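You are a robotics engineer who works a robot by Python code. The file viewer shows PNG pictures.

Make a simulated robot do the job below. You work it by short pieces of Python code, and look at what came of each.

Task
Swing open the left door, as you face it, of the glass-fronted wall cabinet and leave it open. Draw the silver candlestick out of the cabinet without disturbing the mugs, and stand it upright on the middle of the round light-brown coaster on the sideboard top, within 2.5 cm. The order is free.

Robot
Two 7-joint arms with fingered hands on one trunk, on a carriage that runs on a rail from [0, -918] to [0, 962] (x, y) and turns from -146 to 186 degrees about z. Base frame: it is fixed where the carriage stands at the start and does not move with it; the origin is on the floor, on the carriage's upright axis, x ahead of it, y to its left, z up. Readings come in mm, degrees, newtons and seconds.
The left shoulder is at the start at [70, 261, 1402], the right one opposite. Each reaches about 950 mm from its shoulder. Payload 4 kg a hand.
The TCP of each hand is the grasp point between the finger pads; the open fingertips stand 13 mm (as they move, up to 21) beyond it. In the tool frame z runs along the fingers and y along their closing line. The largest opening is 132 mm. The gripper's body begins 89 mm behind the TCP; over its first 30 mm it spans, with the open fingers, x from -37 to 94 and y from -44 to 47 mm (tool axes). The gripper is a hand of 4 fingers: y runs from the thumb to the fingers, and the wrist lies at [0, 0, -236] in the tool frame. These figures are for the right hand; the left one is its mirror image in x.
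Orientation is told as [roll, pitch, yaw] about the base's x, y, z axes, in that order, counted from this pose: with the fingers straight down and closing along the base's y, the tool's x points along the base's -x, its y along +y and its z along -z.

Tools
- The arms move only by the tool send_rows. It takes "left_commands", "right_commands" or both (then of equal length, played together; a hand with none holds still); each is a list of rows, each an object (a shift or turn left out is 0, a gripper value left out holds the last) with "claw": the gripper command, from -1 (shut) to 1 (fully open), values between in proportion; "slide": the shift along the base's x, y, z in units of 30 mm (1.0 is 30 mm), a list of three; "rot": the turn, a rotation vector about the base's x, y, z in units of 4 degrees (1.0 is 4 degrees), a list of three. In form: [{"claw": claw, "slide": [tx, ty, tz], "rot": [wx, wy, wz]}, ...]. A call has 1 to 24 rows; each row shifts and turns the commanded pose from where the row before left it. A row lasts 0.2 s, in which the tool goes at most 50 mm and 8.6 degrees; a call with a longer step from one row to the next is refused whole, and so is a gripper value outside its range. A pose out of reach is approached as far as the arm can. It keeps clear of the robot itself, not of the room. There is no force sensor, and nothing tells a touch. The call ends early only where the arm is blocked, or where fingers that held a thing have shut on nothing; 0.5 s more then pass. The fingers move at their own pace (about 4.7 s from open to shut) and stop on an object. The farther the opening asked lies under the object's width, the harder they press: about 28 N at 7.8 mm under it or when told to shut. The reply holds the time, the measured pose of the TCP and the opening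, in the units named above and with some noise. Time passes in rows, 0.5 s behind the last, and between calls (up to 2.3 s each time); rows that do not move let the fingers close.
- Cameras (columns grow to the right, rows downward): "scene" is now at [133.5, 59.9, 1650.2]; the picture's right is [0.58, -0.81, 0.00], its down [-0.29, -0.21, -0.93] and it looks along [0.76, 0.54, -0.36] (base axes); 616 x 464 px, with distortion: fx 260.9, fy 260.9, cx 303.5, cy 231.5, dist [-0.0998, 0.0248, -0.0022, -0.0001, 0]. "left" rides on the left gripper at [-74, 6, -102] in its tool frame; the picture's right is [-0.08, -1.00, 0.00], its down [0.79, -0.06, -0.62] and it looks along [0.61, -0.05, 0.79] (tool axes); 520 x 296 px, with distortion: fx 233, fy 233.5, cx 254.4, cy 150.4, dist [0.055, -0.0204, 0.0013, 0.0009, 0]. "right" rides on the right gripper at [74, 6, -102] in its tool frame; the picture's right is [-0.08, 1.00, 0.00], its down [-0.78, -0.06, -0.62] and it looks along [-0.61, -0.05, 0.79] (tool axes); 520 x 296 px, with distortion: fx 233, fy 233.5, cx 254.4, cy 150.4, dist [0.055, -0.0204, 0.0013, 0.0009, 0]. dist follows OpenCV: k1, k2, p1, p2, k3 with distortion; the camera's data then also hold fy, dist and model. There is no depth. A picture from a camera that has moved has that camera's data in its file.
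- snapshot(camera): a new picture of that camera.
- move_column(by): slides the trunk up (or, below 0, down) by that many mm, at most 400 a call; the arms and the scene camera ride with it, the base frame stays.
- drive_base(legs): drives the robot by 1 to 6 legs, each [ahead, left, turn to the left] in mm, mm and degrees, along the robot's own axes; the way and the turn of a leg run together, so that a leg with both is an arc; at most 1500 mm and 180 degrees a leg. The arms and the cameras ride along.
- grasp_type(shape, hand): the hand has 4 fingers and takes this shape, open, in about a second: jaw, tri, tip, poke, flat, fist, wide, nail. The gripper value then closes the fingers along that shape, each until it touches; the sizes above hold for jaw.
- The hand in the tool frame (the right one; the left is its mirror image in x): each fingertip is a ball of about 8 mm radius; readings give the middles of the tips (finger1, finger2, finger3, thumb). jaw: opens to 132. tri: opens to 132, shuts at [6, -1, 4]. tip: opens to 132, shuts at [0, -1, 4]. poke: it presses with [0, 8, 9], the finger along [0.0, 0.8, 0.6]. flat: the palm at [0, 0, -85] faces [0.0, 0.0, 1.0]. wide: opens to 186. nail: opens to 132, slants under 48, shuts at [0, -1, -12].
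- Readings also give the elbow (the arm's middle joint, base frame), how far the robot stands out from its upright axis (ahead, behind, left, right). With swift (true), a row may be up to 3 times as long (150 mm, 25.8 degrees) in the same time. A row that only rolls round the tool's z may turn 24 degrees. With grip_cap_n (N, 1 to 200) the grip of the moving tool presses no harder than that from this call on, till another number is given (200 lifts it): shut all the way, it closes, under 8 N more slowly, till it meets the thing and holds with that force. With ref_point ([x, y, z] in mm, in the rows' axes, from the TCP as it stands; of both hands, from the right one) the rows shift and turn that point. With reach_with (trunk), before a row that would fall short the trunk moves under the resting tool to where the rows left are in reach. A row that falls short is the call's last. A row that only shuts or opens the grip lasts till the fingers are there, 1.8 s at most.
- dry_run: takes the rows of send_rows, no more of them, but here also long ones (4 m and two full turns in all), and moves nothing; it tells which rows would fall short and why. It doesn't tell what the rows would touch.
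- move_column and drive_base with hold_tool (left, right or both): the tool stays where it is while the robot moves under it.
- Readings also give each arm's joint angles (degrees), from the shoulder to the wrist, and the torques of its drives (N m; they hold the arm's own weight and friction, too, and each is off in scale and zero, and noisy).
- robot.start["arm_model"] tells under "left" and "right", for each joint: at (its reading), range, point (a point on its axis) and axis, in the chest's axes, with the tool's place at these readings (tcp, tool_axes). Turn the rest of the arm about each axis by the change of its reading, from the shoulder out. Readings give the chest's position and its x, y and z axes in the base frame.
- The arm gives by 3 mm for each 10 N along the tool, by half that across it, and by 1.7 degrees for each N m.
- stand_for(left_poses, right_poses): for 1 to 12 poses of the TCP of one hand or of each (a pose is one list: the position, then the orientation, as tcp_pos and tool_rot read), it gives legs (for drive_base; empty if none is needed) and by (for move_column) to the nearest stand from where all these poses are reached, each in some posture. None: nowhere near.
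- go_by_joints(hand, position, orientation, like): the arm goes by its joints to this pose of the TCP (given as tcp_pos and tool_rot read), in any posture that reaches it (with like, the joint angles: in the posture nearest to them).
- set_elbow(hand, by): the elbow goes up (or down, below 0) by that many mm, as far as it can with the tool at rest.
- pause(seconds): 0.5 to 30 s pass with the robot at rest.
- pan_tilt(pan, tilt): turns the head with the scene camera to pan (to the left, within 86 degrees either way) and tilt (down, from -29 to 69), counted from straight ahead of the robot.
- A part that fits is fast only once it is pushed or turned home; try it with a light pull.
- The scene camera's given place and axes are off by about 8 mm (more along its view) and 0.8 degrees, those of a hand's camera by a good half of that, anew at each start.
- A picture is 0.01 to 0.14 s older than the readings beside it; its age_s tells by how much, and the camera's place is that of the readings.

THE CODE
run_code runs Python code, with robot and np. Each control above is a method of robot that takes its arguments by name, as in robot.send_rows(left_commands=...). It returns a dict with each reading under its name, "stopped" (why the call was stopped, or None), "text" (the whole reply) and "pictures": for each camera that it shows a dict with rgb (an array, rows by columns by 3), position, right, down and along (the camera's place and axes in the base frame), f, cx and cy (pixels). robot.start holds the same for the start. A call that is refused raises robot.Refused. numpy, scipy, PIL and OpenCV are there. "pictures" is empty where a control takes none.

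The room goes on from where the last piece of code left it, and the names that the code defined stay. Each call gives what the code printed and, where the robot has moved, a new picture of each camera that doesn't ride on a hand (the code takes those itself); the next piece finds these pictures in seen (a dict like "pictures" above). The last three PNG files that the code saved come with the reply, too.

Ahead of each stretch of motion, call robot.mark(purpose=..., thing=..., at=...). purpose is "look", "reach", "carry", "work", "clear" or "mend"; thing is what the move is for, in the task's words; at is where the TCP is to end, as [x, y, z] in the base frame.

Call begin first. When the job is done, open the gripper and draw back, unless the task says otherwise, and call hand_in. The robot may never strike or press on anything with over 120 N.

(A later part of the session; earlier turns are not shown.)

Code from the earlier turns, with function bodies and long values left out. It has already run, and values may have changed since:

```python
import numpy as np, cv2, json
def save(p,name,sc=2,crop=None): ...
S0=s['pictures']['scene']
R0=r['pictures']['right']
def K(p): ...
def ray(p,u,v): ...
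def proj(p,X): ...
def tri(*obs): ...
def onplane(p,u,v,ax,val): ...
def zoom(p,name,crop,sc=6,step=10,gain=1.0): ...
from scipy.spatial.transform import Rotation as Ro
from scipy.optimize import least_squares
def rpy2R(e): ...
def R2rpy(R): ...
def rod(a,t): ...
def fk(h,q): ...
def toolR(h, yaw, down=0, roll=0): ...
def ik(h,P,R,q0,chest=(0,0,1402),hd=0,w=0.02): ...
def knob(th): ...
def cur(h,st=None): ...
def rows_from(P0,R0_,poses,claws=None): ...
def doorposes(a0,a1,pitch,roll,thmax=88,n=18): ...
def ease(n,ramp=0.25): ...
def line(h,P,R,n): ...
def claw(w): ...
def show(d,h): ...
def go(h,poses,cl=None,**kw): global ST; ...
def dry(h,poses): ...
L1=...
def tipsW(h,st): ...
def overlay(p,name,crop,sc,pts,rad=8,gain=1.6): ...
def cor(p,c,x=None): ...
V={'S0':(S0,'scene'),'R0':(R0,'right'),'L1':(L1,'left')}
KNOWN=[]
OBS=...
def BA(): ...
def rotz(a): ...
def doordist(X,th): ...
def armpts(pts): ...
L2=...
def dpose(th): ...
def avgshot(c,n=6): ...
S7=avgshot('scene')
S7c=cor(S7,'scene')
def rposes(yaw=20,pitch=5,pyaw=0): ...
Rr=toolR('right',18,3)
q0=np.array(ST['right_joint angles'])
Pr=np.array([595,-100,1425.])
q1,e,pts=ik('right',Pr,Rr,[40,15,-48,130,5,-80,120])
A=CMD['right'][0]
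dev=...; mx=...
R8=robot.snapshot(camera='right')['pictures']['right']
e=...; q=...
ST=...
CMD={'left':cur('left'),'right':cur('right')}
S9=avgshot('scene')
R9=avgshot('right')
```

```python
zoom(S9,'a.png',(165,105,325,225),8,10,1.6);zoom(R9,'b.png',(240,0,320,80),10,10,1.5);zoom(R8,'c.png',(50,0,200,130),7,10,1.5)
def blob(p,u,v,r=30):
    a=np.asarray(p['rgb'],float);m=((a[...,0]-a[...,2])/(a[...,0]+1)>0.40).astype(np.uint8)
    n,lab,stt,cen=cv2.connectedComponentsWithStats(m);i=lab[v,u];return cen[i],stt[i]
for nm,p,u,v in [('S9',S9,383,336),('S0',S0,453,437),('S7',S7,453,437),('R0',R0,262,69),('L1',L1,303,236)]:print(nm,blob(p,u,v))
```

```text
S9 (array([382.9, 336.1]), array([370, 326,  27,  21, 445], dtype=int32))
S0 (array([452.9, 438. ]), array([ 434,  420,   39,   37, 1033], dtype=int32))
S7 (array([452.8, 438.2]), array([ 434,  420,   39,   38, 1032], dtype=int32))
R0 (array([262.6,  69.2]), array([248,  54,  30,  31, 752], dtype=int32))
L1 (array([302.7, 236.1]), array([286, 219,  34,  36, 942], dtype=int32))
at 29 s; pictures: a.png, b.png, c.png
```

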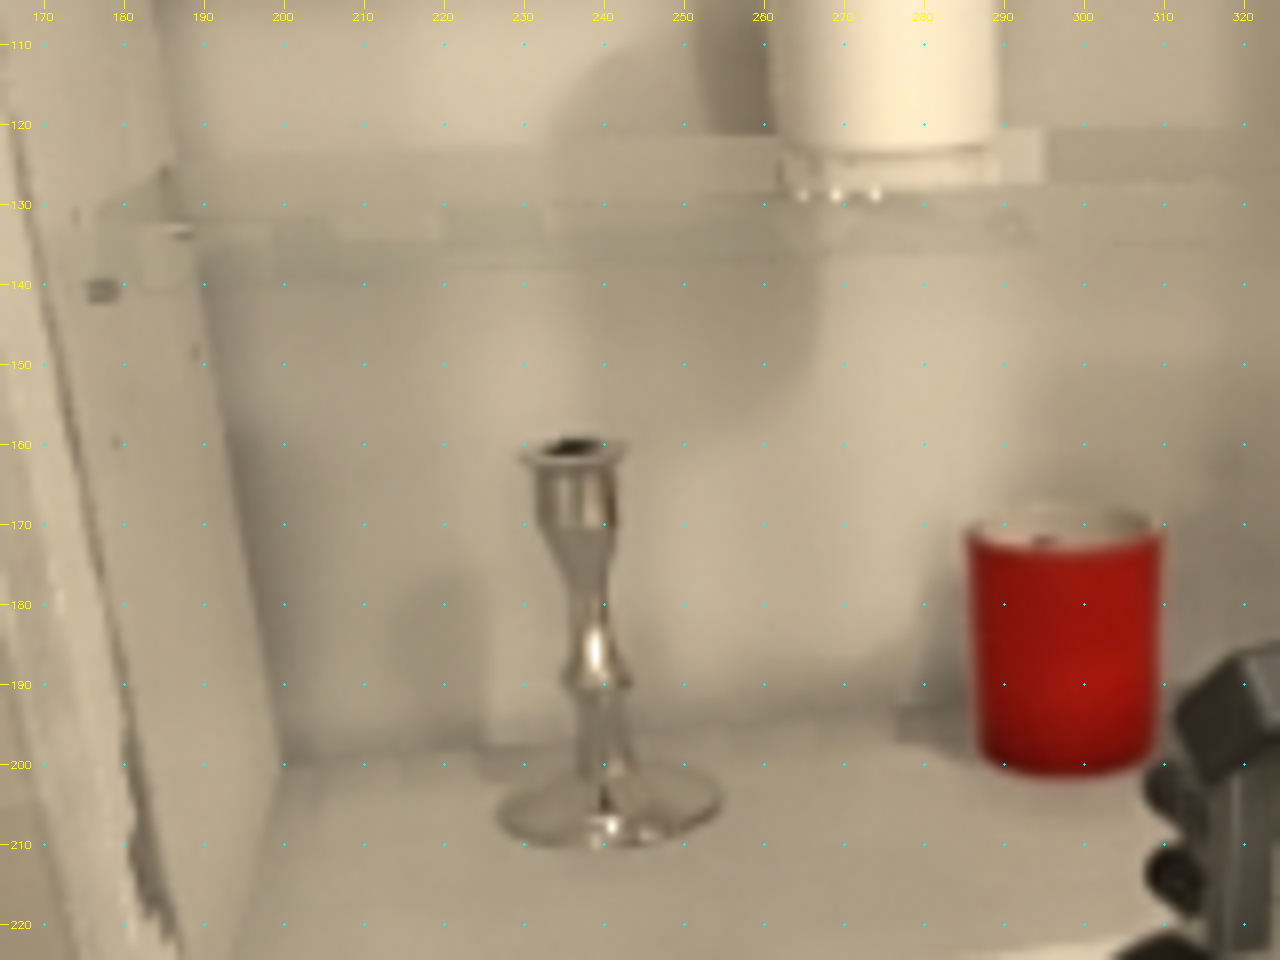

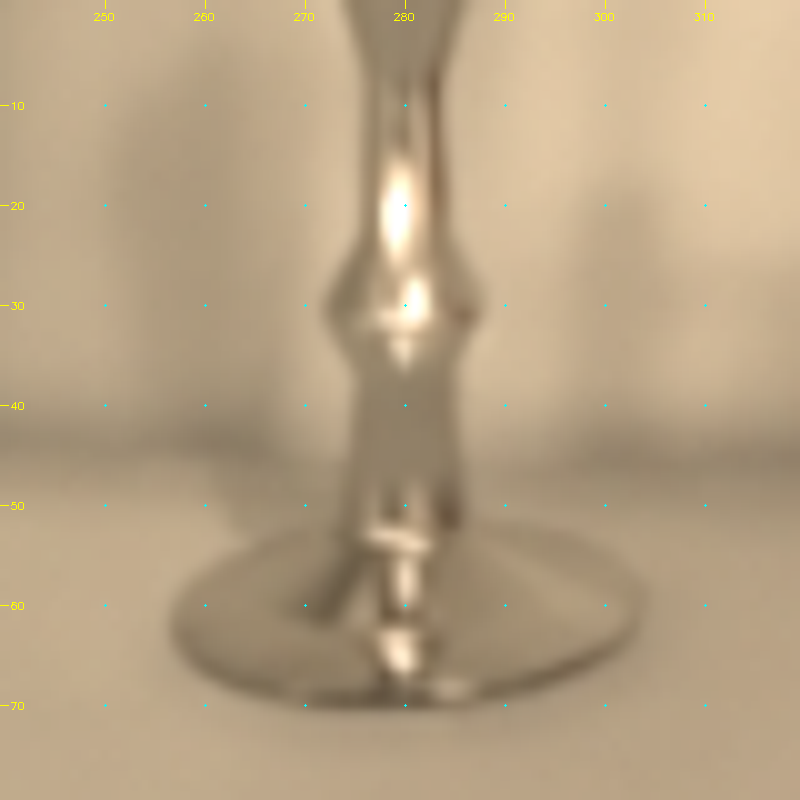

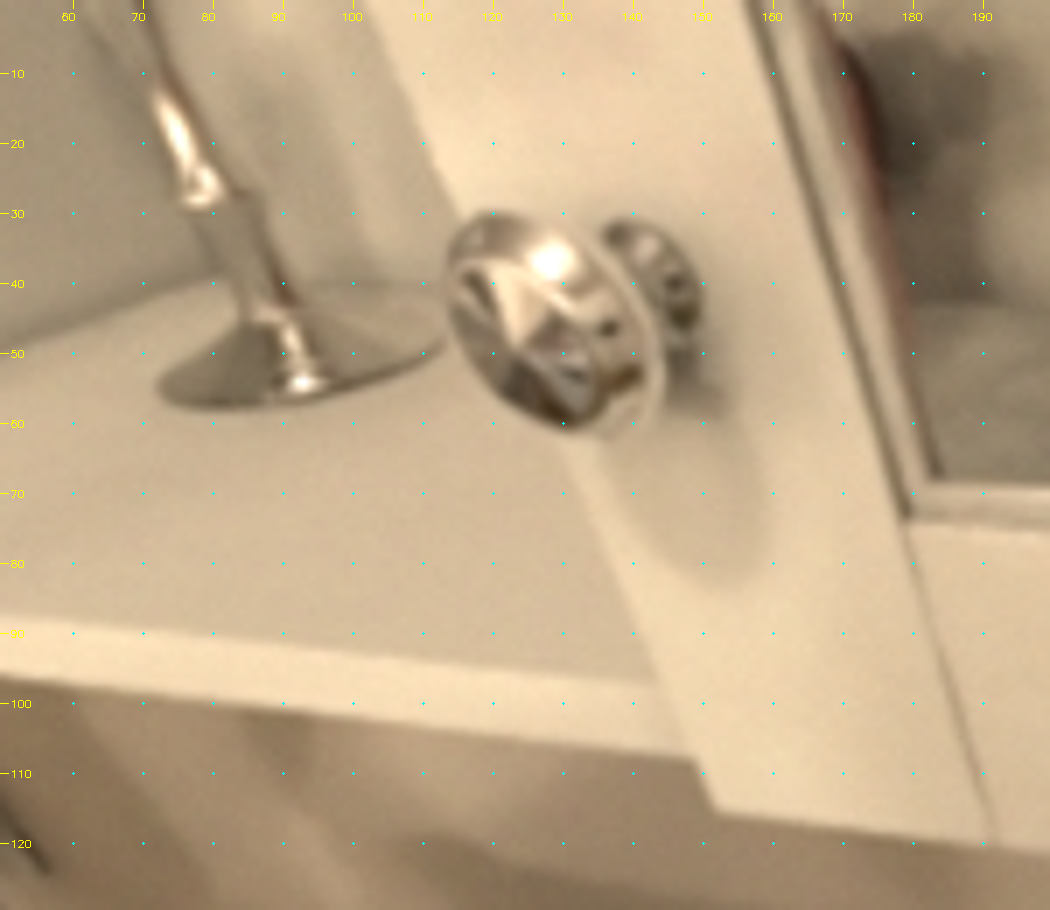

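```python
V.update(S7=(S7,'scene'),S9=(S9,'scene'),R8=(R8,'right'),R9=(R9,'right'),L2=(L2,'left'))
OBS['candbase']={'S7':(354,225),'L1':(86,15),'S9':(240.6,204.8),'R9':(280.2,60),'R8':(93,48.5)}
OBS['knop']={'S7':(355,211),'S9':(239.1,189.5),'R9':(280,30.3),'R8':(80,27.5)}
OBS['top']={'S7':(356.6,186),'S9':(236,160.3)}
OBS['coaster']={'S0':(452.6,437.4),'R0':(262.6,69.2),'L1':(302.7,236.1),'S9':(382.8,335.8)}
OBS['knobR'].update(R8=(128.8,45.8),S9=(373.5,188))
OBS['knobL'].update(L2=(244.5,140))
OBS['glR'].update(R8=(179,73.5));OBS['stR'].update(R8=(191.5,120.5))
OBS['pin']={'S7':(303.5,162.5),'S9':(177.3,141)}
OBS['pin2']={'S7':(330.5,158.5),'S9':(187,133.7)}
OBS['mugtop']={'S7':(413,207),'S9':(297.5,170.5)}
PT=BA()
S9c=cor(S9,'scene');R9c=cor(R9,'right');R8c=cor(R8,'right');S7c=cor(S7,'scene')
cx=PT['knop'][0]
for v,u0,u1 in [(0,274,286),(7,276,284),(15,275.7,284),(23,275.5,284.3),(30.3,272,288),(37,274.8,285.3),(50,273.7,286),(60.3,256.3,304.2)]:
    a,b=onplane(R9c,u0,v,0,cx),onplane(R9c,u1,v,0,cx);print(v,(a+b)/2,round(np.linalg.norm(a-b),1))
print('floor edge',onplane(R9c,270,111,0,769),onplane(R8c,100,93,0,769))
for z in (1556,1562):print('shelf front',onplane(S9c,230,138,2,z),onplane(S9c,290,136,2,z))
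print('cam top',proj(S9c,[cur('right')[0]+cur('right')[1]@np.array(t) for t in [(94,6,-110),(74,6,-102),(120,0,-236),(130,0,-236)]]))
zoom(S9,'a.png',(280,165,460,325),6,10,1.5)
```

```text
scene [-2.11, 4.1, 1.94, 0.05, 0.16, 0.27]
left [6.77, 4.37, -5.03, -0.24, -0.16, 0.0]
right [0.41, -3.51, 2.21, -0.01, 0.44, -0.11]
knobL [ 725.1  158.5 1430.8] +- [1.3 0.6 1. ]
knobR [ 724.6   84.6 1430.9] +- [1.2 0.8 0.9]
gapB [ 745.1  121.3 1325.8] +- [2.3 1.  2.5]
glR [ 747.4   49.8 1392. ] +- [1.4 0.8 1.1]
glL [ 748.2  193.4 1392.2] +- [1.7 1.  1.4]
stL [ 748.2  192.8 1322.2] +- [1.7 1.2 1.7]
stR [ 747.1   51.2 1322.3] +- [1.6 1.2 1.6]
coaster [725.3 -34.7 849. ] +- [3.3 2.  6.1]
candbase [ 943.7  419.6 1340. ] +- [2.8 1.7 1.5]
spongeFR [915.3 230.4 869.8] +- [ 7.6  3.1 11.3]
spongeFL [899.7 322.4 870.9] +- [ 6.7  4.  10.1]
knop [ 941.3  419.8 1390.2] +- [2.9 1.6 1.3]
top [ 947.1  421.5 1477.8] +- [8.4 2.6 2.7]
pin [ 821.4  551.8 1557.4] +- [6.9 2.9 2. ]
pin2 [ 996.3  553.8 1556.2] +- [9.9 3.6 2.4]
mugtop [ 959.9  232.1 1431.5] +- [8.2 2.1 2.9]
rms 0.6292008835587695 max 2.656317873788261
0 [ 941.3  419.4 1433.5] 19.5
7 [ 941.3  419.4 1423.9] 13.2
15 [ 941.3  419.6 1412.8] 14.0
23 [ 941.3  419.4 1401. ] 15.2
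30.3 [ 941.3  419.3 1389.8] 28.2
37 [ 941.3  419.1 1379.3] 18.8
50 [ 941.3  419.4 1357.5] 22.9
60.3 [ 941.3  419.9 1339. ] 91.6
floor edge [ 769.   391.9 1337.4] [ 769.   231.4 1337.2]
shelf front [ 830.9  430.8 1556. ] [ 816.2  284.6 1556. ]
shelf front [ 779.2  430.4 1562. ] [ 765.6  295.2 1562. ]
cam top [[316.4 185.4]
 [313.4 197.4]
 [382.6 185.7]
 [383.4 176.1]]
at 29 s; pictures: a.png
```

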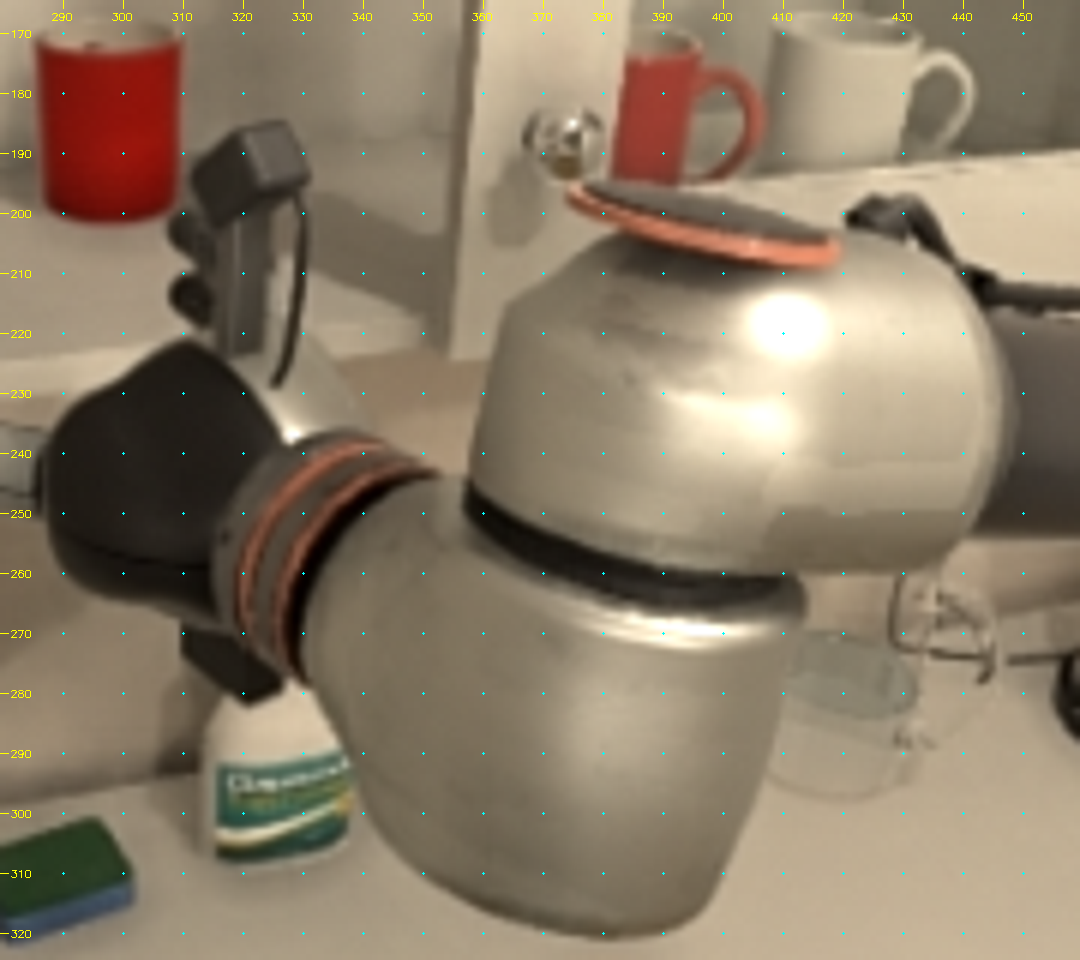

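```python
Rg=toolR('right',16,3);AX=np.array([942.5,419.6,1417.])
G=AX-Rg@np.array([0,-3,4]);a=rotz(16)[:,0]
ps=line('right',G-a*65,Rg,13)
t=dry('right',ps+[(G,Rg),(G+[0,0,12],Rg),(G-a*290+[0,0,12],Rg)]);print(t)
if t.startswith('every'):
    robot.mark(purpose='reach',thing='silver candlestick',at=G.tolist())
    d=go('right',ps,claw(62));ST10=d
    R10=avgshot('right');zoom(R10,'a.png',(130,0,390,220),5,10,1.5)
    print(proj(cor(R10,'right'),[PT['knop'],PT['candbase'],PT['top']]))
```

```text
every row is in reach
stopped None t 32.3
  tcp_pos [878.1, 399.0, 1416.5]
  tool_rot [4.1, 86.9, -159.7]
  grip_width 61.2
  fingertips [[23.2, 38.9, 5.4], [0.3, 38.6, 4.9], [-23.1, 39.0, 5.5], [0.7, -40.1, 4.1]]
  joint angles [92.5, 21.8, -79.2, 71.5, -159.9, 37.0, -24.6]
  joint torques [34.88, 0.1, 8.04, -0.53, -0.38, -0.21, 0.2]
  elbow [426.8, 77.4, 1421.2]
  chest [0.7, 448.3, 1400.8] [0.4, 448.6, 0.5]
  off cmd [ 1.1  1.3 -0.7] [-0.2  0.   0.2]
[[253.5 120.6]
 [257.9 162.5]
 [243.1 -11.2]]
at 32 s; pictures: scene, a.png
```

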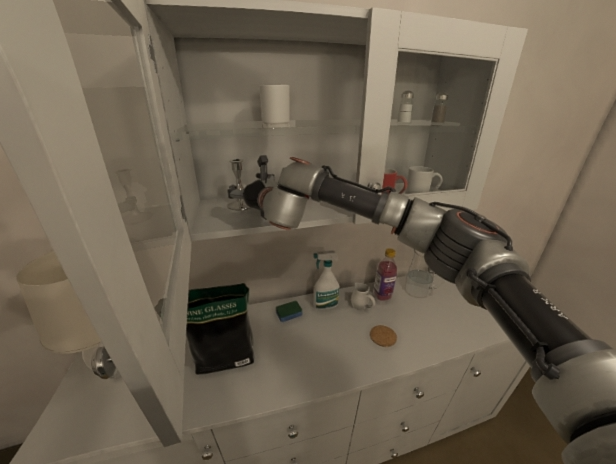

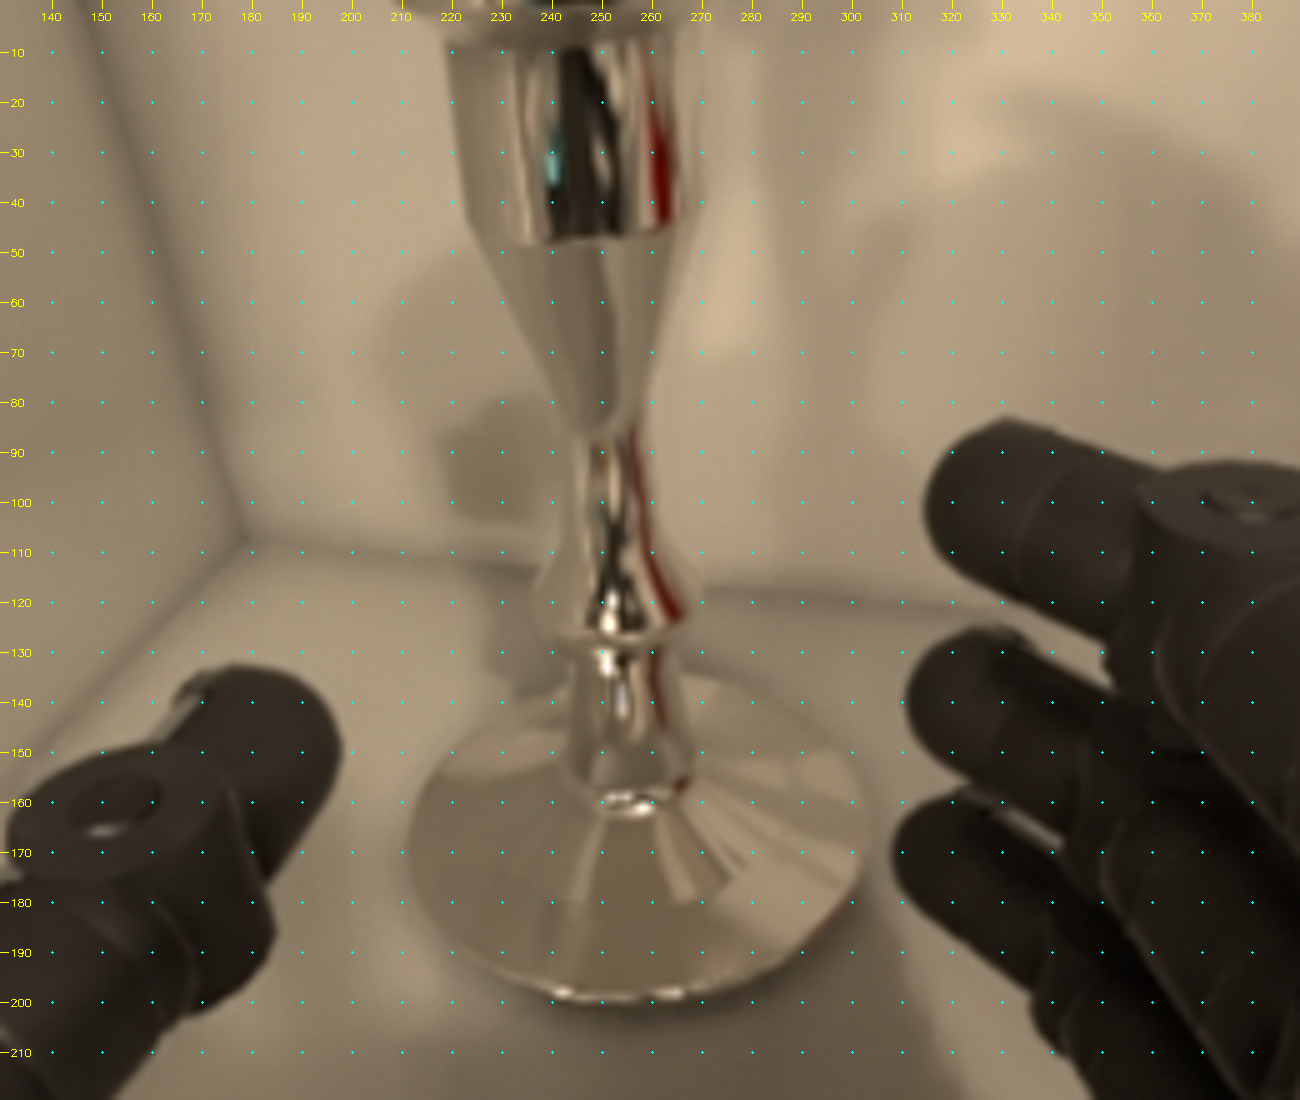

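```python
def circfit(p,uv,z):
    X=np.array([onplane(p,u,v,2,z)[:2] for u,v in uv]);r=least_squares(lambda c:np.linalg.norm(X-c[:2],axis=1)-c[2],np.r_[X.mean(0),45]);return r.x,np.abs(r.fun).max()
R10c=cor(R10,'right')
rim=[(211,169),(216,154),(226,144),(272,135),(290,144),(303.5,165),(298,181),(280,194.5),(255,200),(235,197),(217,185)]
c,e=circfit(R10c,rim,1340);print(c,e)
V['R10']=(R10,'right');OBS['candbase']['R10']=tuple(proj(R10c,[c[0],c[1],1340])[0]);OBS['knop']['R10']=(253,119.5)
for X,uv in zip(tipsW('right',ST10),[(331,101),(325.5,139.5),(321,170.5),(182,148)]):KNOWN.append(('R10',X,uv,2))
PT=BA()
AX=np.r_[(PT['knop'][:2]+PT['candbase'][:2])/2,PT['knop'][2]+27];print(AX)
G=AX-Rg@np.array([0,-3,4])-(cur('right')[0]-CMD['right'][0])*.7
if np.linalg.norm(AX-[942.5,419.6,1417])<6:
    robot.mark(purpose='reach',thing='silver candlestick',at=G.tolist())
    d=go('right',line('right',G,Rg,6),claw(48));ST11=d
    R11=avgshot('right');overlay(cor(R11,'right'),'a.png',(150,20,370,296),4,[PT['knop']],14,1.5)
    P,R=cur('right');print('axis in tool',R.T@(AX-P))
```

```text
[943.7 421.1  44.5] 1.2795300668590954
scene [-1.84, 4.12, 1.79, 0.06, 0.12, 0.27]
left [6.82, 4.44, -5.04, -0.21, -0.19, -0.03]
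right [0.84, -3.71, 2.14, -0.04, 0.39, -0.11]
knobL [ 725.1  158.5 1430.8] +- [1.3 0.6 1. ]
knobR [ 724.7   84.7 1430.9] +- [1.1 0.8 0.9]
gapB [ 745.3  121.5 1325.7] +- [2.3 1.  2.5]
glR [ 747.7   49.8 1391.9] +- [1.3 0.8 1.1]
glL [ 748.4  193.6 1392.1] +- [1.6 1.  1.3]
stL [ 748.3  193.  1322.1] +- [1.7 1.1 1.7]
stR [ 747.4   51.3 1322.2] +- [1.5 1.2 1.5]
coaster [725.8 -34.7 848.5] +- [3.2 1.9 5.8]
candbase [ 944.2  420.6 1339.8] +- [1.8 1.  1.4]
spongeFR [916.3 230.8 868.5] +- [ 7.5  3.  11.2]
spongeFL [900.7 323.  869.5] +- [6.5 3.9 9.7]
knop [ 942.5  420.3 1390.3] +- [2.  1.  1.3]
top [ 947.1  421.8 1477.9] +- [8.4 2.5 2.7]
pin [ 821.2  552.  1557.5] +- [6.9 2.9 1.9]
pin2 [ 996.2  554.2 1556.3] +- [9.8 3.6 2.4]
mugtop [ 960.   232.4 1431.5] +- [8.2 2.1 2.9]
rms 0.621740631690004 max 2.681232201757968
[ 943.3  420.4 1417.3]
stopped None t 34.0
  tcp_pos [941.1, 415.5, 1419.2]
  tool_rot [4.1, 86.9, -159.7]
  grip_width 48.1
  fingertips [[23.1, 32.2, 4.9], [0.4, 31.7, 5.1], [-23.1, 32.7, 5.0], [0.4, -32.7, 2.6]]
  joint angles [94.9, 10.6, -83.4, 46.2, -152.0, 23.1, -30.9]
  joint torques [37.36, 0.39, 6.82, -0.32, -0.16, -0.21, 0.28]
  elbow [441.5, 153.9, 1438.2]
  chest [-0.3, 448.4, 1403.2] [0.4, 448.6, 0.5]
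  off cmd [ 1.6 -0.   1.2] [-0.2  0.   0.2]
axis in tool [-1.7 -4.1  3.6]
at 34 s; pictures: scene, a.png
```

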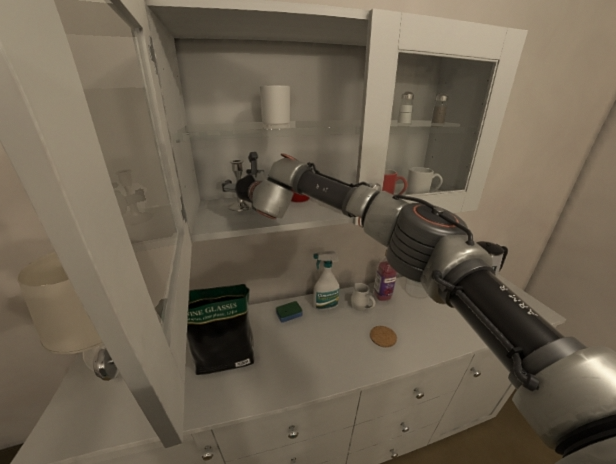

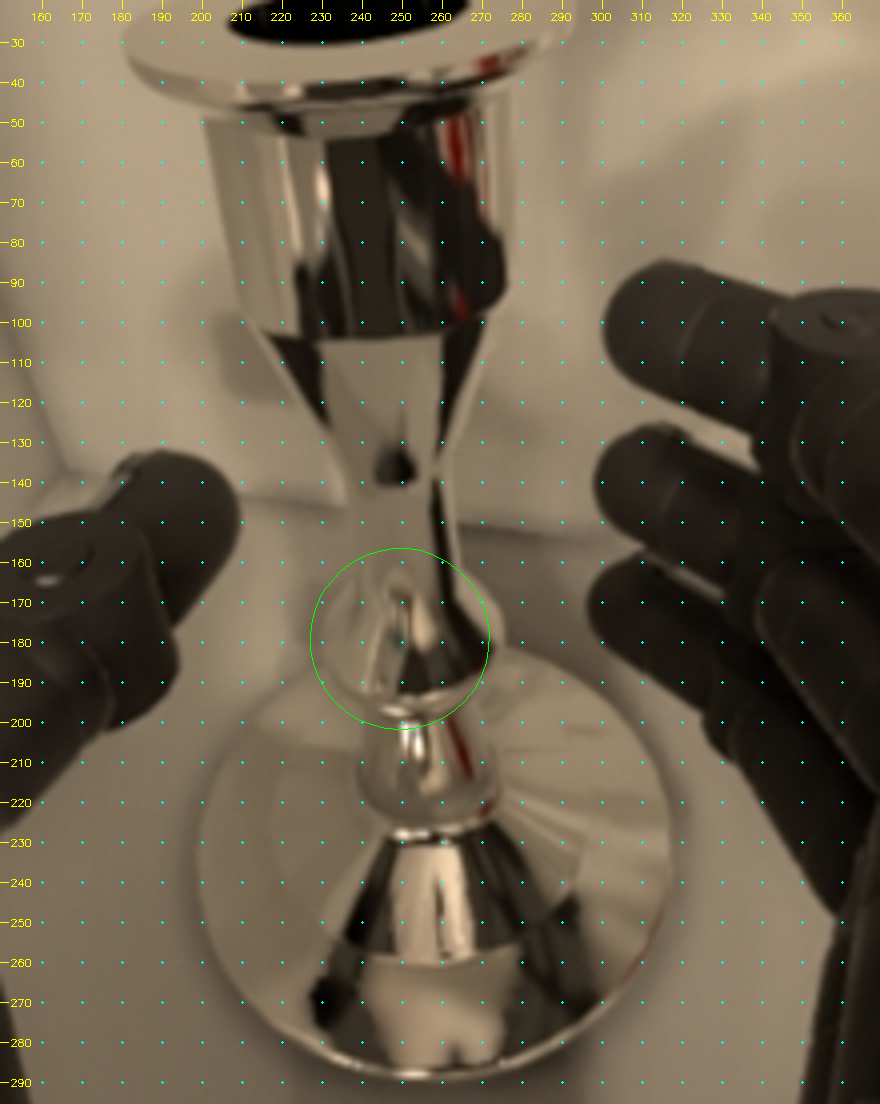

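```python
R11c=cor(R11,'right')
rim11=[(198.5,235),(204,210),(220,191),(285,183),(305,197),(317.5,230),(311,257),(288,281),(255,289.5),(225,283),(205,262)]
print(circfit(R11c,rim11,1340))
d=go('right',[CMD['right']],-1,grip_cap_n=22);ST12=d
R12=avgshot('right');overlay(cor(R12,'right'),'a.png',(150,20,370,296),4,[PT['knop']],14,1.5)
```

```text
(array([943.7, 419. ,  45.3]), np.float64(0.868102759615617))
stopped None t 36.0
  tcp_pos [941.8, 417.4, 1419.2]
  tool_rot [4.2, 87.0, -159.9]
  grip_width 24.1
  fingertips [[22.9, 17.7, 4.3], [0.1, 17.1, 5.0], [-23.3, 16.6, 4.7], [0.2, -22.5, 3.0]]
  joint angles [94.9, 10.3, -83.4, 45.6, -151.9, 22.9, -31.1]
  joint torques [37.82, 0.61, 6.42, -0.87, -0.13, -0.26, 0.16]
  elbow [442.5, 153.6, 1437.8]
  chest [-0.0, 448.6, 1403.2] [0.4, 448.6, 0.5]
  off cmd [2.3 1.9 1.2] [-0.2 -0.1 -0.1]
at 36 s; pictures: scene, a.png
```

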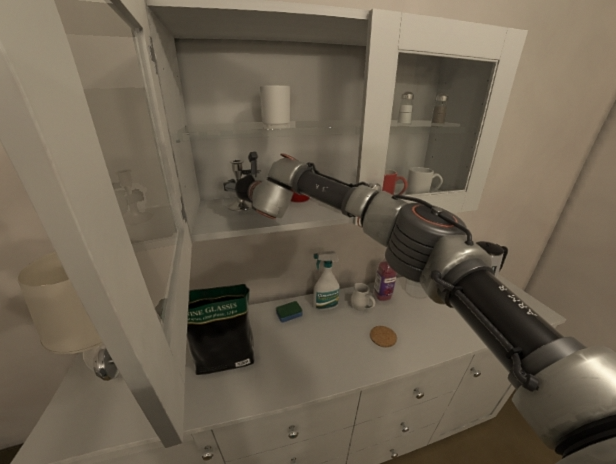

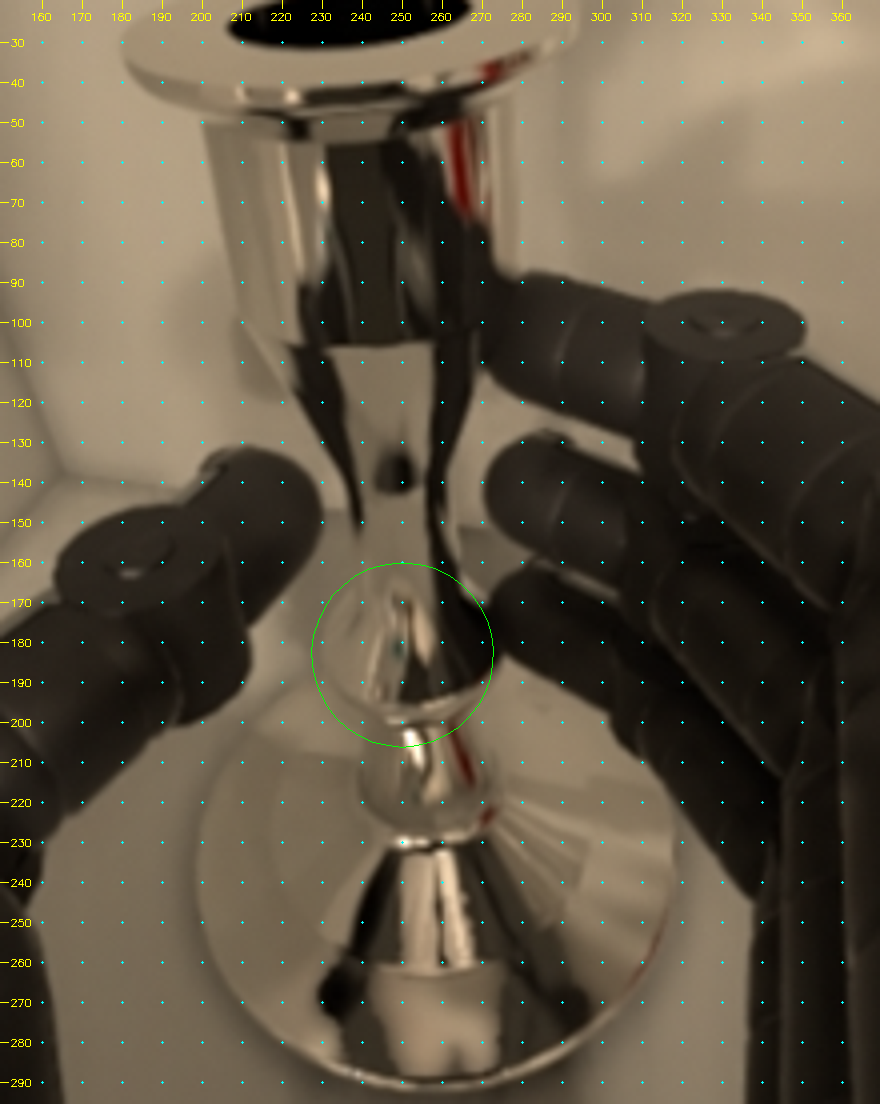

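```python
Pg,Rg_m=cur('right',ST12)
BASE_T=Rg_m.T@(np.array([943.6,420.3,1337.5])-Pg);print('base in tool',BASE_T)
robot.mark(purpose='carry',thing='silver candlestick',at=[722,-37,930])
d=go('right',line('right',G+[0,0,14]-a*6,Rg,4));ST13=d
R13=avgshot('right');overlay(cor(R13,'right'),'a.png',(150,20,370,296),4,[PT['knop']],14,1.5)
```

```text
base in tool [-81.4  -2.6   6.8]
stopped None t 37.8
  tcp_pos [934.7, 413.0, 1433.8]
  tool_rot [3.7, 86.8, -160.1]
  grip_width 24.1
  fingertips [[22.9, 17.7, 4.3], [0.1, 17.1, 5.0], [-23.3, 16.6, 4.7], [0.2, -22.5, 3.0]]
  joint angles [96.1, 11.9, -83.4, 48.4, -150.4, 24.7, -31.8]
  joint torques [44.63, 0.18, 7.93, -0.69, -0.25, -0.98, 0.19]
  elbow [443.6, 147.6, 1445.4]
  chest [1.4, 449.2, 1402.1] [0.4, 448.6, 0.5]
  off cmd [ 0.9 -0.9  1.8] [-0.3  0.1  0.2]
at 38 s; pictures: scene, a.png
```

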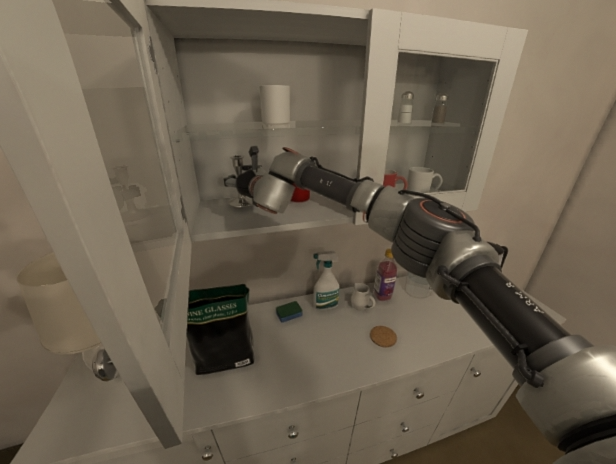

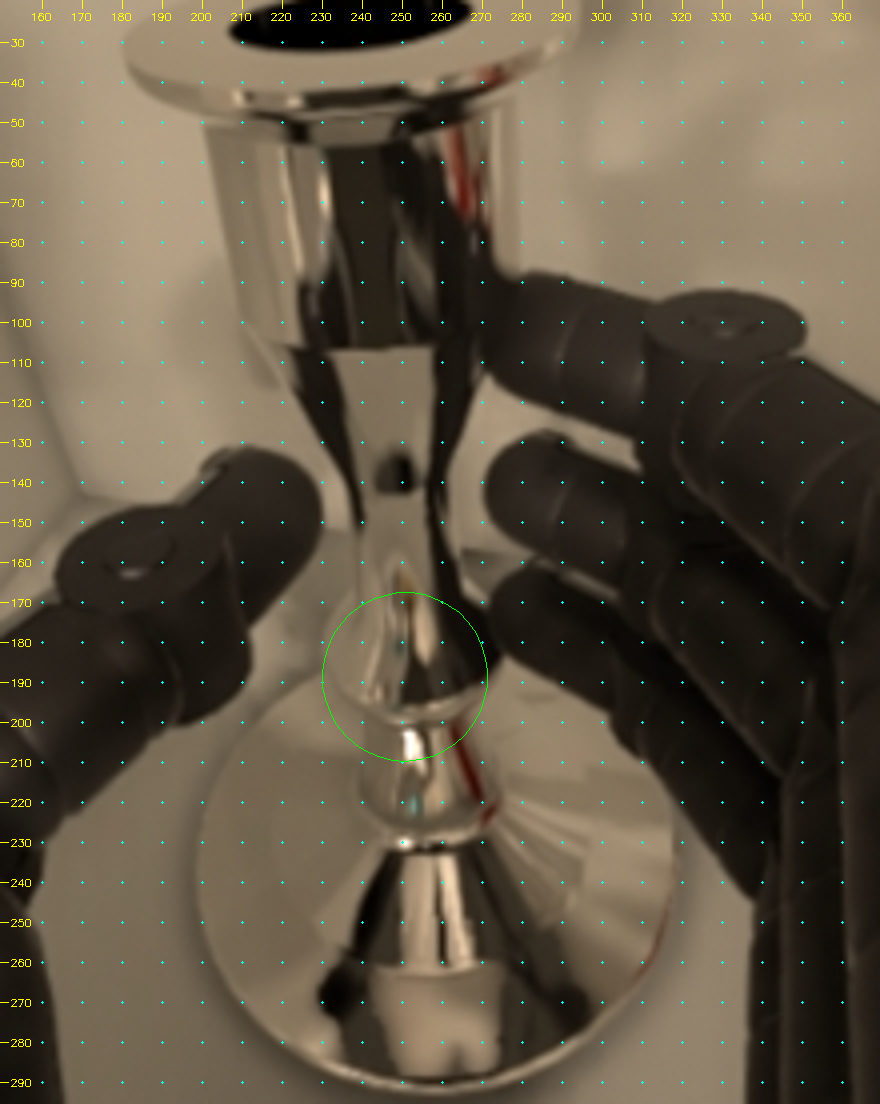

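```python
from scipy.interpolate import BSpline
CO=PT['coaster'].copy()
def carry(pyaw,n=24):
    Rp=toolR('right',pyaw,3);Pp=CO-Rp@BASE_T;P0=CMD['right'][0]
    cp=np.array([P0,P0-a*110+[0,0,3],P0-a*225+[0,0,4],P0-a*290+[0,0,2],[660,255,1300],[672,110,1120],Pp+[-8,12,115],Pp+[0,0,35]])
    k=3;m=len(cp);sp=BSpline(np.r_[[0]*k,np.linspace(0,1,m-k+1),[1]*k],cp,k)
    X=sp(np.linspace(0,1,600));L=np.r_[0,np.cumsum(np.linalg.norm(np.diff(X,axis=0),axis=1))]
    out=[]
    for u in ease(n,.2):
        P=np.array([np.interp(u*L[-1],L,X[:,i]) for i in range(3)])
        out.append((P,toolR('right',np.interp(u,[0,.45,1],[16,16,pyaw]),3)))
    return out,Pp,Rp
for pyaw in (-10,0,8,16):
    ps,Pp,Rp=carry(pyaw)
    print(pyaw,dry('right',ps)[:200],'|',dry('right',ps[2:]+[(Pp,Rp),(Pp-Rp[:,2]*130+[0,0,30],Rp)])[:200])
ps,Pp,Rp=carry(0);q=np.array(ST['right_joint angles']);Pl=CMD['right'][0]
for P,R in ps:
    q,e,pts=ik('right',P,R,q,(0,449,1402),0.5);print(P,round(np.linalg.norm(P-Pl)),q,round(e,1),'el',pts[3],'wr',pts[5]);Pl=P
print('jug handle',tri((cor(R0,'right'),263.5,108),(R8c,273.3,233)),'jug',onplane(cor(seen['scene'],'scene'),361,305,2,845))
```

```text
-10 every row is in reach | every row is in reach
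0 every row is in reach | every row is in reach
8 every row is in reach | every row is in reach
16 every row is in reach | every row is in reach
[ 923.3  410.9 1432.3] 11 [  95.5   14.2  -82.3   53.6 -153.1   27.5  -29.5] 0.0 el [ 439.4  130.5 1441.6] wr [ 696.5  345.9 1444.7]
[ 904.3  405.4 1432.8] 20 [  95.    17.7  -81.2   61.5 -155.7   31.8  -27.2] 0.0 el [ 435.5  107.9 1438.4] wr [ 677.4  340.4 1445.2]
[ 876.7  397.5 1433.5] 29 [  94.4   22.1  -80.2   71.2 -157.8   37.   -24.8] 0.0 el [ 428.5   80.1 1434.9] wr [ 649.8  332.5 1445.9]
[ 840.5  387.1 1434.3] 38 [  94.    27.1  -79.3   82.2 -159.2   42.9  -22.6] 0.0 el [ 418.    49.4 1431.8] wr [ 613.6  322.1 1446.7]
[ 799.3  375.3 1435. ] 43 [  93.7   32.1  -78.5   93.1 -159.8   48.7  -20.6] 0.0 el [ 404.7   19.7 1429.9] wr [ 572.4  310.3 1447.4]
[ 758.1  363.5 1435.4] 43 [  93.7   36.6  -77.7  102.9 -159.9   54.   -19. ] 0.0 el [ 390.4   -6.  1429.1] wr [ 531.3  298.5 1447.8]
[ 716.9  351.7 1435.2] 43 [  93.8   40.7  -77.   111.9 -159.5   58.9  -17.4] 0.0 el [ 375.4  -28.6 1429.1] wr [ 490.1  286.6 1447.7]
[ 678.4  336.2 1427.3] 42 [  93.2   45.1  -76.4  120.4 -159.8   62.7  -15.6] 0.0 el [ 358.1  -51.3 1425.4] wr [ 451.5  271.2 1439.7]
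[ 661.9  313.2 1396.3] 42 [  47.6   32.9  -25.6  124.8 -160.    66.4  -56.5] 3.1 el [ 329.5   -0.2 1207.2] wr [ 435.7  245.2 1410.7]
[ 659.   290.  1360.4] 43 [  34.7   27.8  -14.7  125.7 -160.    61.9  -68.1] 0.0 el [ 288.4   23.9 1145.2] wr [ 432.2  224.9 1372.9]
[ 659.6  266.4 1324.7] 43 [  28.6   31.5  -13.1  124.8 -158.9   54.5  -68.1] 0.0 el [ 254.5    1.3 1134.6] wr [ 432.7  201.6 1337.1]
[ 661.3  242.  1289.5] 43 [  22.8   33.7  -11.4  123.5 -160.    48.3  -67.8] 0.0 el [ 223.6  -11.7 1125. ] wr [ 432.9  182.8 1301.9]
[ 663.4  216.5 1255.2] 43 [  16.9   34.1   -8.4  121.2 -160.    42.   -69.9] 0.0 el [ 194.1  -15.2 1113.2] wr [ 433.6  162.9 1267.6]
[ 666.1  189.7 1221.9] 43 [  12.2   35.    -6.5  118.  -160.    35.5  -70.8] 0.0 el [ 169.7  -21.7 1108.6] wr [ 435.   141.8 1234.3]
[ 669.7  161.4 1189.8] 43 [   8.8   36.4   -5.3  114.  -160.    29.1  -70.9] 0.0 el [ 151.1  -29.3 1108.6] wr [ 437.5  119.3 1202.3]
[ 674.5  131.6 1159.5] 43 [   6.5   37.9   -4.8  109.2 -160.    22.8  -70.5] 0.0 el [ 138.6  -37.5 1111.7] wr [ 441.4   95.3 1171.9]
[ 680.9  100.1 1131.1] 43 [   5.4   39.5   -5.1  103.7 -160.    16.7  -69.6] 0.0 el [ 132.4  -46.  1117.2] wr [ 446.9   69.5 1143.5]
[ 688.8   67.3 1104.8] 43 [   5.5   41.3   -6.1   97.4 -159.9   10.8  -68.3] 0.0 el [ 132.3  -54.2 1124.1] wr [ 454.1   42.5 1117.2]
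[ 697.7   34.6 1078.5] 43 [   6.7   42.6   -7.9   90.3 -160.     4.9  -66.9] 0.0 el [ 137.5  -60.  1130.5] wr [ 462.5   15.6 1091. ]
[ 707.     4.4 1049.6] 43 [   8.9   43.2  -10.6   82.1 -160.    -1.2  -66. ] 0.0 el [ 147.5  -61.5 1134.4] wr [ 471.4   -8.7 1062.1]
[ 714.6  -17.6 1020.1] 38 [  11.5   42.6  -13.4   73.8 -160.    -6.9  -65.8] 0.0 el [ 160.2  -57.5 1134.6] wr [ 478.7  -25.7 1032.6]
[719.4 -29.8 994.6] 29 [  13.9   41.3  -15.7   66.9 -160.   -11.6  -66.1] 0.0 el [ 172.1  -50.3 1132.3] wr [ 483.5  -33.9 1007. ]
[722.1 -35.3 975.8] 20 [  15.6   40.   -17.3   61.8 -160.   -14.8  -66.6] 0.0 el [ 181.3  -43.1 1129.6] wr [486.1 -36.7 988.2]
[723.3 -37.3 965.1] 11 [  16.5   39.2  -18.1   58.9 -160.   -16.7  -66.9] 0.0 el [ 186.7  -38.4 1127.9] wr [487.3 -37.2 977.6]
jug handle (array([846.2, -35.9, 884.1]), [2.6, 2.6]) jug [906.5 -28.7 845. ]
at 38 s; pictures: scene
```

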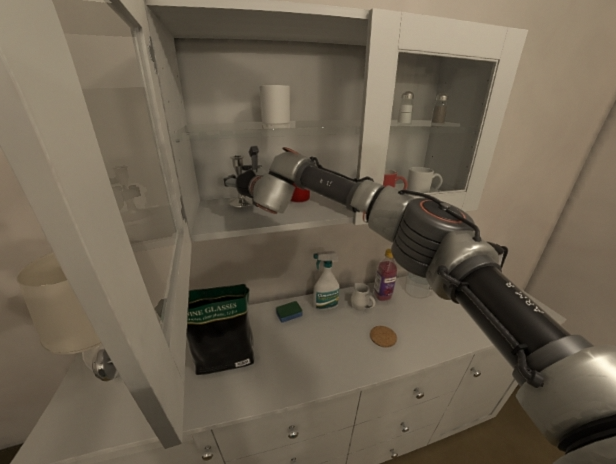

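```python
def ikfix(h,P,R,q0,j3,chest,hd=0.5):
    C_=rotz(hd);Pc=C_.T@(np.array(P)-np.array(chest));Rc=C_.T@R
    def f(x):
        q=np.insert(x,2,j3);p,Rr,_=fk(h,q);return np.r_[p-Pc,Ro.from_matrix(Rr@Rc.T).as_rotvec()*300]
    r=least_squares(f,np.delete(q0,2));return np.insert(r.x,2,j3)
js=[-125,-110,-95,-80,-65,-50,-35,-20,-5]
print(js)
for pyaw in (0,16):
  ps,Pp,Rp=carry(pyaw);qq=np.array(ST['right_joint angles'])
  for P,R in ps[1::2]:
    qq=ikfix('right',P,R,qq,-80,(0,449,1402));out={}
    for seq in (js[3::-1],js[3:]):
        q=qq
        for j in seq:q=ikfix('right',P,R,q,j,(0,449,1402));out[j]=q[4]
    print(P,np.array([out[j] for j in js]))
```

```text
[-125, -110, -95, -80, -65, -50, -35, -20, -5]
[ 904.3  405.4 1432.8] [-158.  -156.  -155.3 -155.7 -156.9 -158.8 -161.3 -164.4 -167.8]
[ 840.5  387.1 1434.3] [-161.9 -160.  -159.2 -159.2 -159.8 -161.  -162.9 -165.5 -168.8]
[ 758.1  363.5 1435.4] [-162.7 -161.  -160.1 -159.9 -160.2 -161.  -162.5 -164.9 -168.3]
[ 678.4  336.2 1427.3] [-163.3 -161.4 -160.4 -159.9 -159.7 -159.9 -160.7 -162.5 -165.6]
[ 659.   290.  1360.4] [-175.2 -172.9 -170.9 -169.1 -167.2 -165.3 -163.1 -160.8 -158.9]
[ 661.3  242.  1289.5] [-188.2 -186.1 -183.7 -181.3 -178.5 -175.1 -170.6 -164.4 -156.5]
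[ 666.1  189.7 1221.9] [-200.3 -198.8 -196.8 -194.5 -191.7 -187.8 -182.2 -173.  -158.3]
[ 674.5  131.6 1159.5] [-211.4 -210.7 -209.5 -207.7 -205.2 -201.5 -195.5 -184.1 -160.4]
[ 688.8   67.3 1104.8] [-220.8 -221.2 -220.9 -220.  -218.4 -215.5 -209.7 -196.8 -152.8]
[ 707.     4.4 1049.6] [-228.3 -230.5 -231.9 -232.6 -232.7 -231.6 -227.9 -215.6 -170.5]
[719.4 -29.8 994.6] [-231.9 -236.3 -239.9 -243.  -245.8 -248.2 -249.8 -247.  -213.7]
[723.3 -37.3 965.1] [-232.5 -238.1 -243.  -247.5 -252.  -256.8 -262.6 -271.6 -264.2]
[ 904.3  405.4 1432.8] [-158.  -156.  -155.3 -155.7 -156.9 -158.8 -161.3 -164.4 -167.8]
[ 840.4  387.1 1434.3] [-161.9 -160.  -159.2 -159.2 -159.8 -161.  -162.9 -165.5 -168.8]
[ 758.   363.5 1435.4] [-162.7 -161.  -160.1 -159.9 -160.2 -161.  -162.5 -164.9 -168.3]
[ 678.3  336.1 1427.2] [-163.3 -161.5 -160.4 -159.9 -159.7 -159.9 -160.7 -162.4 -165.6]
[ 659.   289.9 1360.2] [-175.2 -173.  -171.  -169.1 -167.2 -165.3 -163.2 -160.8 -158.8]
[ 661.3  241.8 1289.3] [-189.3 -186.7 -183.9 -181.1 -177.9 -174.  -169.  -162.2 -153.8]
[ 666.1  189.4 1221.6] [-204.  -201.4 -198.6 -195.3 -191.3 -186.  -178.3 -165.9 -147.6]
[ 674.7  131.3 1159.2] [-219.4 -217.8 -215.6 -212.8 -208.8 -202.9 -192.5 -170.2 -121.5]
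[ 689.2   66.9 1104.7] [-235.3 -235.6 -235.2 -234.1 -231.9 -227.4 -216.7 -172.2 -317.3]
[ 707.6    4.  1049.6] [-249.9 -253.5 -256.5 -259.5 -262.7 -266.8 -273.8 -272.4 -268.7]
[720.2 -30.4 994.6] [-257.5 -264.3 -271.1 -278.8 -288.7 -304.4 -332.6 -366.5 -393.1]
[724.1 -37.9 965.1] [-259.3 -267.7 -276.4 -286.2 -298.9 -317.2 -342.5 -368.4 -390.8]
at 38 s; pictures: none, as the robot has not moved
```

```python
for cz in (1002,950,910):
 for pyaw in (-10,0,16):
  print(cz,pyaw);qq=np.array([93,45,-76,120,-160,62,-15.])
  for P in ([695,130,1025],[723,-37,965],[723,-37,928]):
    R=toolR('right',pyaw,3)
    qq=ikfix('right',P,R,qq,-80,(0,449,cz));out={}
    for seq in (js[3::-1],js[3:]):
        q=qq
        for j in seq:q=ikfix('right',P,R,q,j,(0,449,cz));out[j]=q[4]
    print('  ',P,np.array([out[j] for j in js[2:]]),qq)
```

```text
1002 -10
   [695, 130, 1025] [-161.8 -163.  -164.2 -165.7 -167.6 -170.1 -173.7] [  95.9   59.8  -80.   120.6 -163.    73.6  -12.8]
   [723, -37, 965] [-168.6 -167.1 -165.8 -164.2 -162.5 -160.1 -157.2] [  86.8   75.4  -80.   107.9 -167.1   44.   -13. ]
   [723, -37, 928] [-175.7 -174.2 -172.6 -170.9 -168.7 -165.6 -161.3] [  81.9   75.   -80.   108.6 -174.2   44.2   -7. ]
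1002 0
   [695, 130, 1025] [-159.6 -158.7 -158.  -157.5 -157.1 -157.  -157.8] [  95.7   65.7  -80.   119.6 -158.7   57.3  -16.3]
   [723, -37, 965] [-162.9 -159.3 -155.9 -152.2 -147.9 -142.6 -137. ] [  86.3   78.6  -80.   103.1 -159.3   26.6  -20.7]
   [723, -37, 928] [-174.  -170.3 -166.4 -162.1 -156.6 -149.3 -140.2] [  81.6   78.2  -80.   104.6 -170.3   27.1  -10.7]
1002 16
   [695, 130, 1025] [-147.8 -143.5 -139.8 -136.6 -133.6 -131.2 -130.5] [  94.1   72.3  -80.   112.1 -143.5   29.3  -32.1]
   [723, -37, 965] [-157.7  -20.3  -13.8  -12.    30.    47.    55.8] [  72.8   79.4  -80.    94.6  -20.3   -0.8 -163.4]
   [723, -37, 928] [-170.8 -170.1 -166.   -11.8  -30.4  -63.4  -81.7] [  79.4   79.8  -80.    95.4 -170.1    0.6  -11.9]
950 -10
   [695, 130, 1025] [-154.5 -156.  -157.7 -159.7 -162.3 -166.1 -171.5] [ 102.8   59.   -80.   117.6 -156.    73.4  -16.9]
   [723, -37, 965] [-158.8 -157.6 -156.6 -155.5 -154.4 -153.3 -152.5] [  93.5   75.2  -80.   105.9 -157.6   44.3  -21.5]
   [723, -37, 928] [-165.7 -164.3 -163.  -161.6 -160.  -158.1 -155.7] [  88.7   75.5  -80.   107.4 -164.3   44.   -15.5]
950 0
   [695, 130, 1025] [-151.  -150.6 -150.4 -150.5 -151.1 -152.4 -155.3] [ 102.6   64.7  -80.   116.5 -150.6   57.6  -21.7]
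   [723, -37, 965] [-147.7 -144.9 -142.4 -140.  -137.5 -135.  -133.2] [  92.5   78.4  -80.   100.3 -144.9   27.2  -34.2]
   [723, -37, 928] [-158.4 -155.  -151.8 -148.4 -144.6 -140.2 -135.7] [  88.1   78.7  -80.   102.4 -155.    26.6  -24.7]
950 16
   [695, 130, 1025] [-134.3 -131.5 -129.6 -128.1 -127.2 -127.2 -129.2] [ 100.1   71.1  -80.   108.7 -131.5   31.1  -41.8]
   [723, -37, 965] [-8.7 -9.  23.5 36.6 46.4 53.9 57.5] [  76.4   80.   -80.    95.9   -9.    -0.3 -173.6]
   [723, -37, 928] [-22.4 -14.6 -12.3 -36.9 -59.4 -74.7 -88. ] [  73.8   79.6  -80.    95.2  -14.6   -0.6 -168.8]
910 -10
   [695, 130, 1025] [-149.2 -151.  -153.1 -155.6 -158.9 -163.6 -170.5] [ 107.8   57.9  -80.   114.5 -151.    73.2  -20.2]
   [723, -37, 965] [-151.6 -150.8 -150.1 -149.6 -149.2 -149.  -149.8] [  98.4   74.5  -80.   103.7 -150.8   45.1  -27.8]
   [723, -37, 928] [-158.2 -157.1 -156.1 -155.1 -154.  -153.  -152.2] [  93.9   75.2  -80.   105.8 -157.1   44.4  -22. ]
910 0
   [695, 130, 1025] [-144.7 -144.7 -145.1 -145.9 -147.2 -149.7 -154.2] [ 107.4   63.6  -80.   113.3 -144.7   57.9  -26. ]
   [723, -37, 965] [-137.3 -135.4 -133.9 -132.6 -131.4 -130.7 -131.3] [  97.    77.7  -80.    97.9 -135.4   28.8  -43.2]
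   [723, -37, 928] [-146.9 -144.1 -141.7 -139.4 -137.  -134.6 -133. ] [  92.8   78.4  -80.   100.2 -144.1   27.3  -34.9]
910 16
   [695, 130, 1025] [-125.1 -123.8 -123.1 -122.9 -123.4 -125.  -128.8] [ 104.5   69.8  -80.   105.6 -123.8   33.   -48.2]
   [723, -37, 965] [-37.5 -50.2 -59.7 -68.1 -76.3 -85.1 -95.3] [  85.    78.9  -80.    87.6  -50.2   10.7 -130.8]
   [723, -37, 928] [ -8.2 -20.  -45.1 -58.8 -70.1 -80.8 -91.9] [  77.2   79.8  -80.    93.6  -20.     1.9 -162.5]
at 38 s; pictures: none, as the robot has not moved
```

```python
Po=np.array([668,332,1437.])
ps=line('right',Po,Rg,11);t=dry('right',ps);print(t)
if t.startswith('every'):
    robot.mark(purpose='carry',thing='silver candlestick',at=[723,-37,930])
    d=go('right',ps);ST14=d
    R14=avgshot('right',3);save(R14,'a.png',2)
```

```text
every row is in reach
stopped None t 40.6
  tcp_pos [668.6, 332.8, 1438.6]
  tool_rot [4.0, 86.9, -160.0]
  grip_width 24.1
  fingertips [[22.9, 17.7, 4.3], [0.1, 17.1, 5.0], [-23.3, 16.6, 4.7], [0.2, -22.5, 3.0]]
  joint angles [95.1, 46.0, -76.4, 121.8, -157.7, 63.5, -16.0]
  joint torques [29.44, -0.62, 9.46, -2.08, -1.46, -0.48, 0.2]
  elbow [357.3, -54.7, 1434.7]
  chest [1.2, 448.2, 1403.4] [0.4, 448.6, 0.5]
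  off cmd [0.6 0.8 1.6] [-0.2  0.   0. ]
at 41 s; pictures: scene, a.png
```

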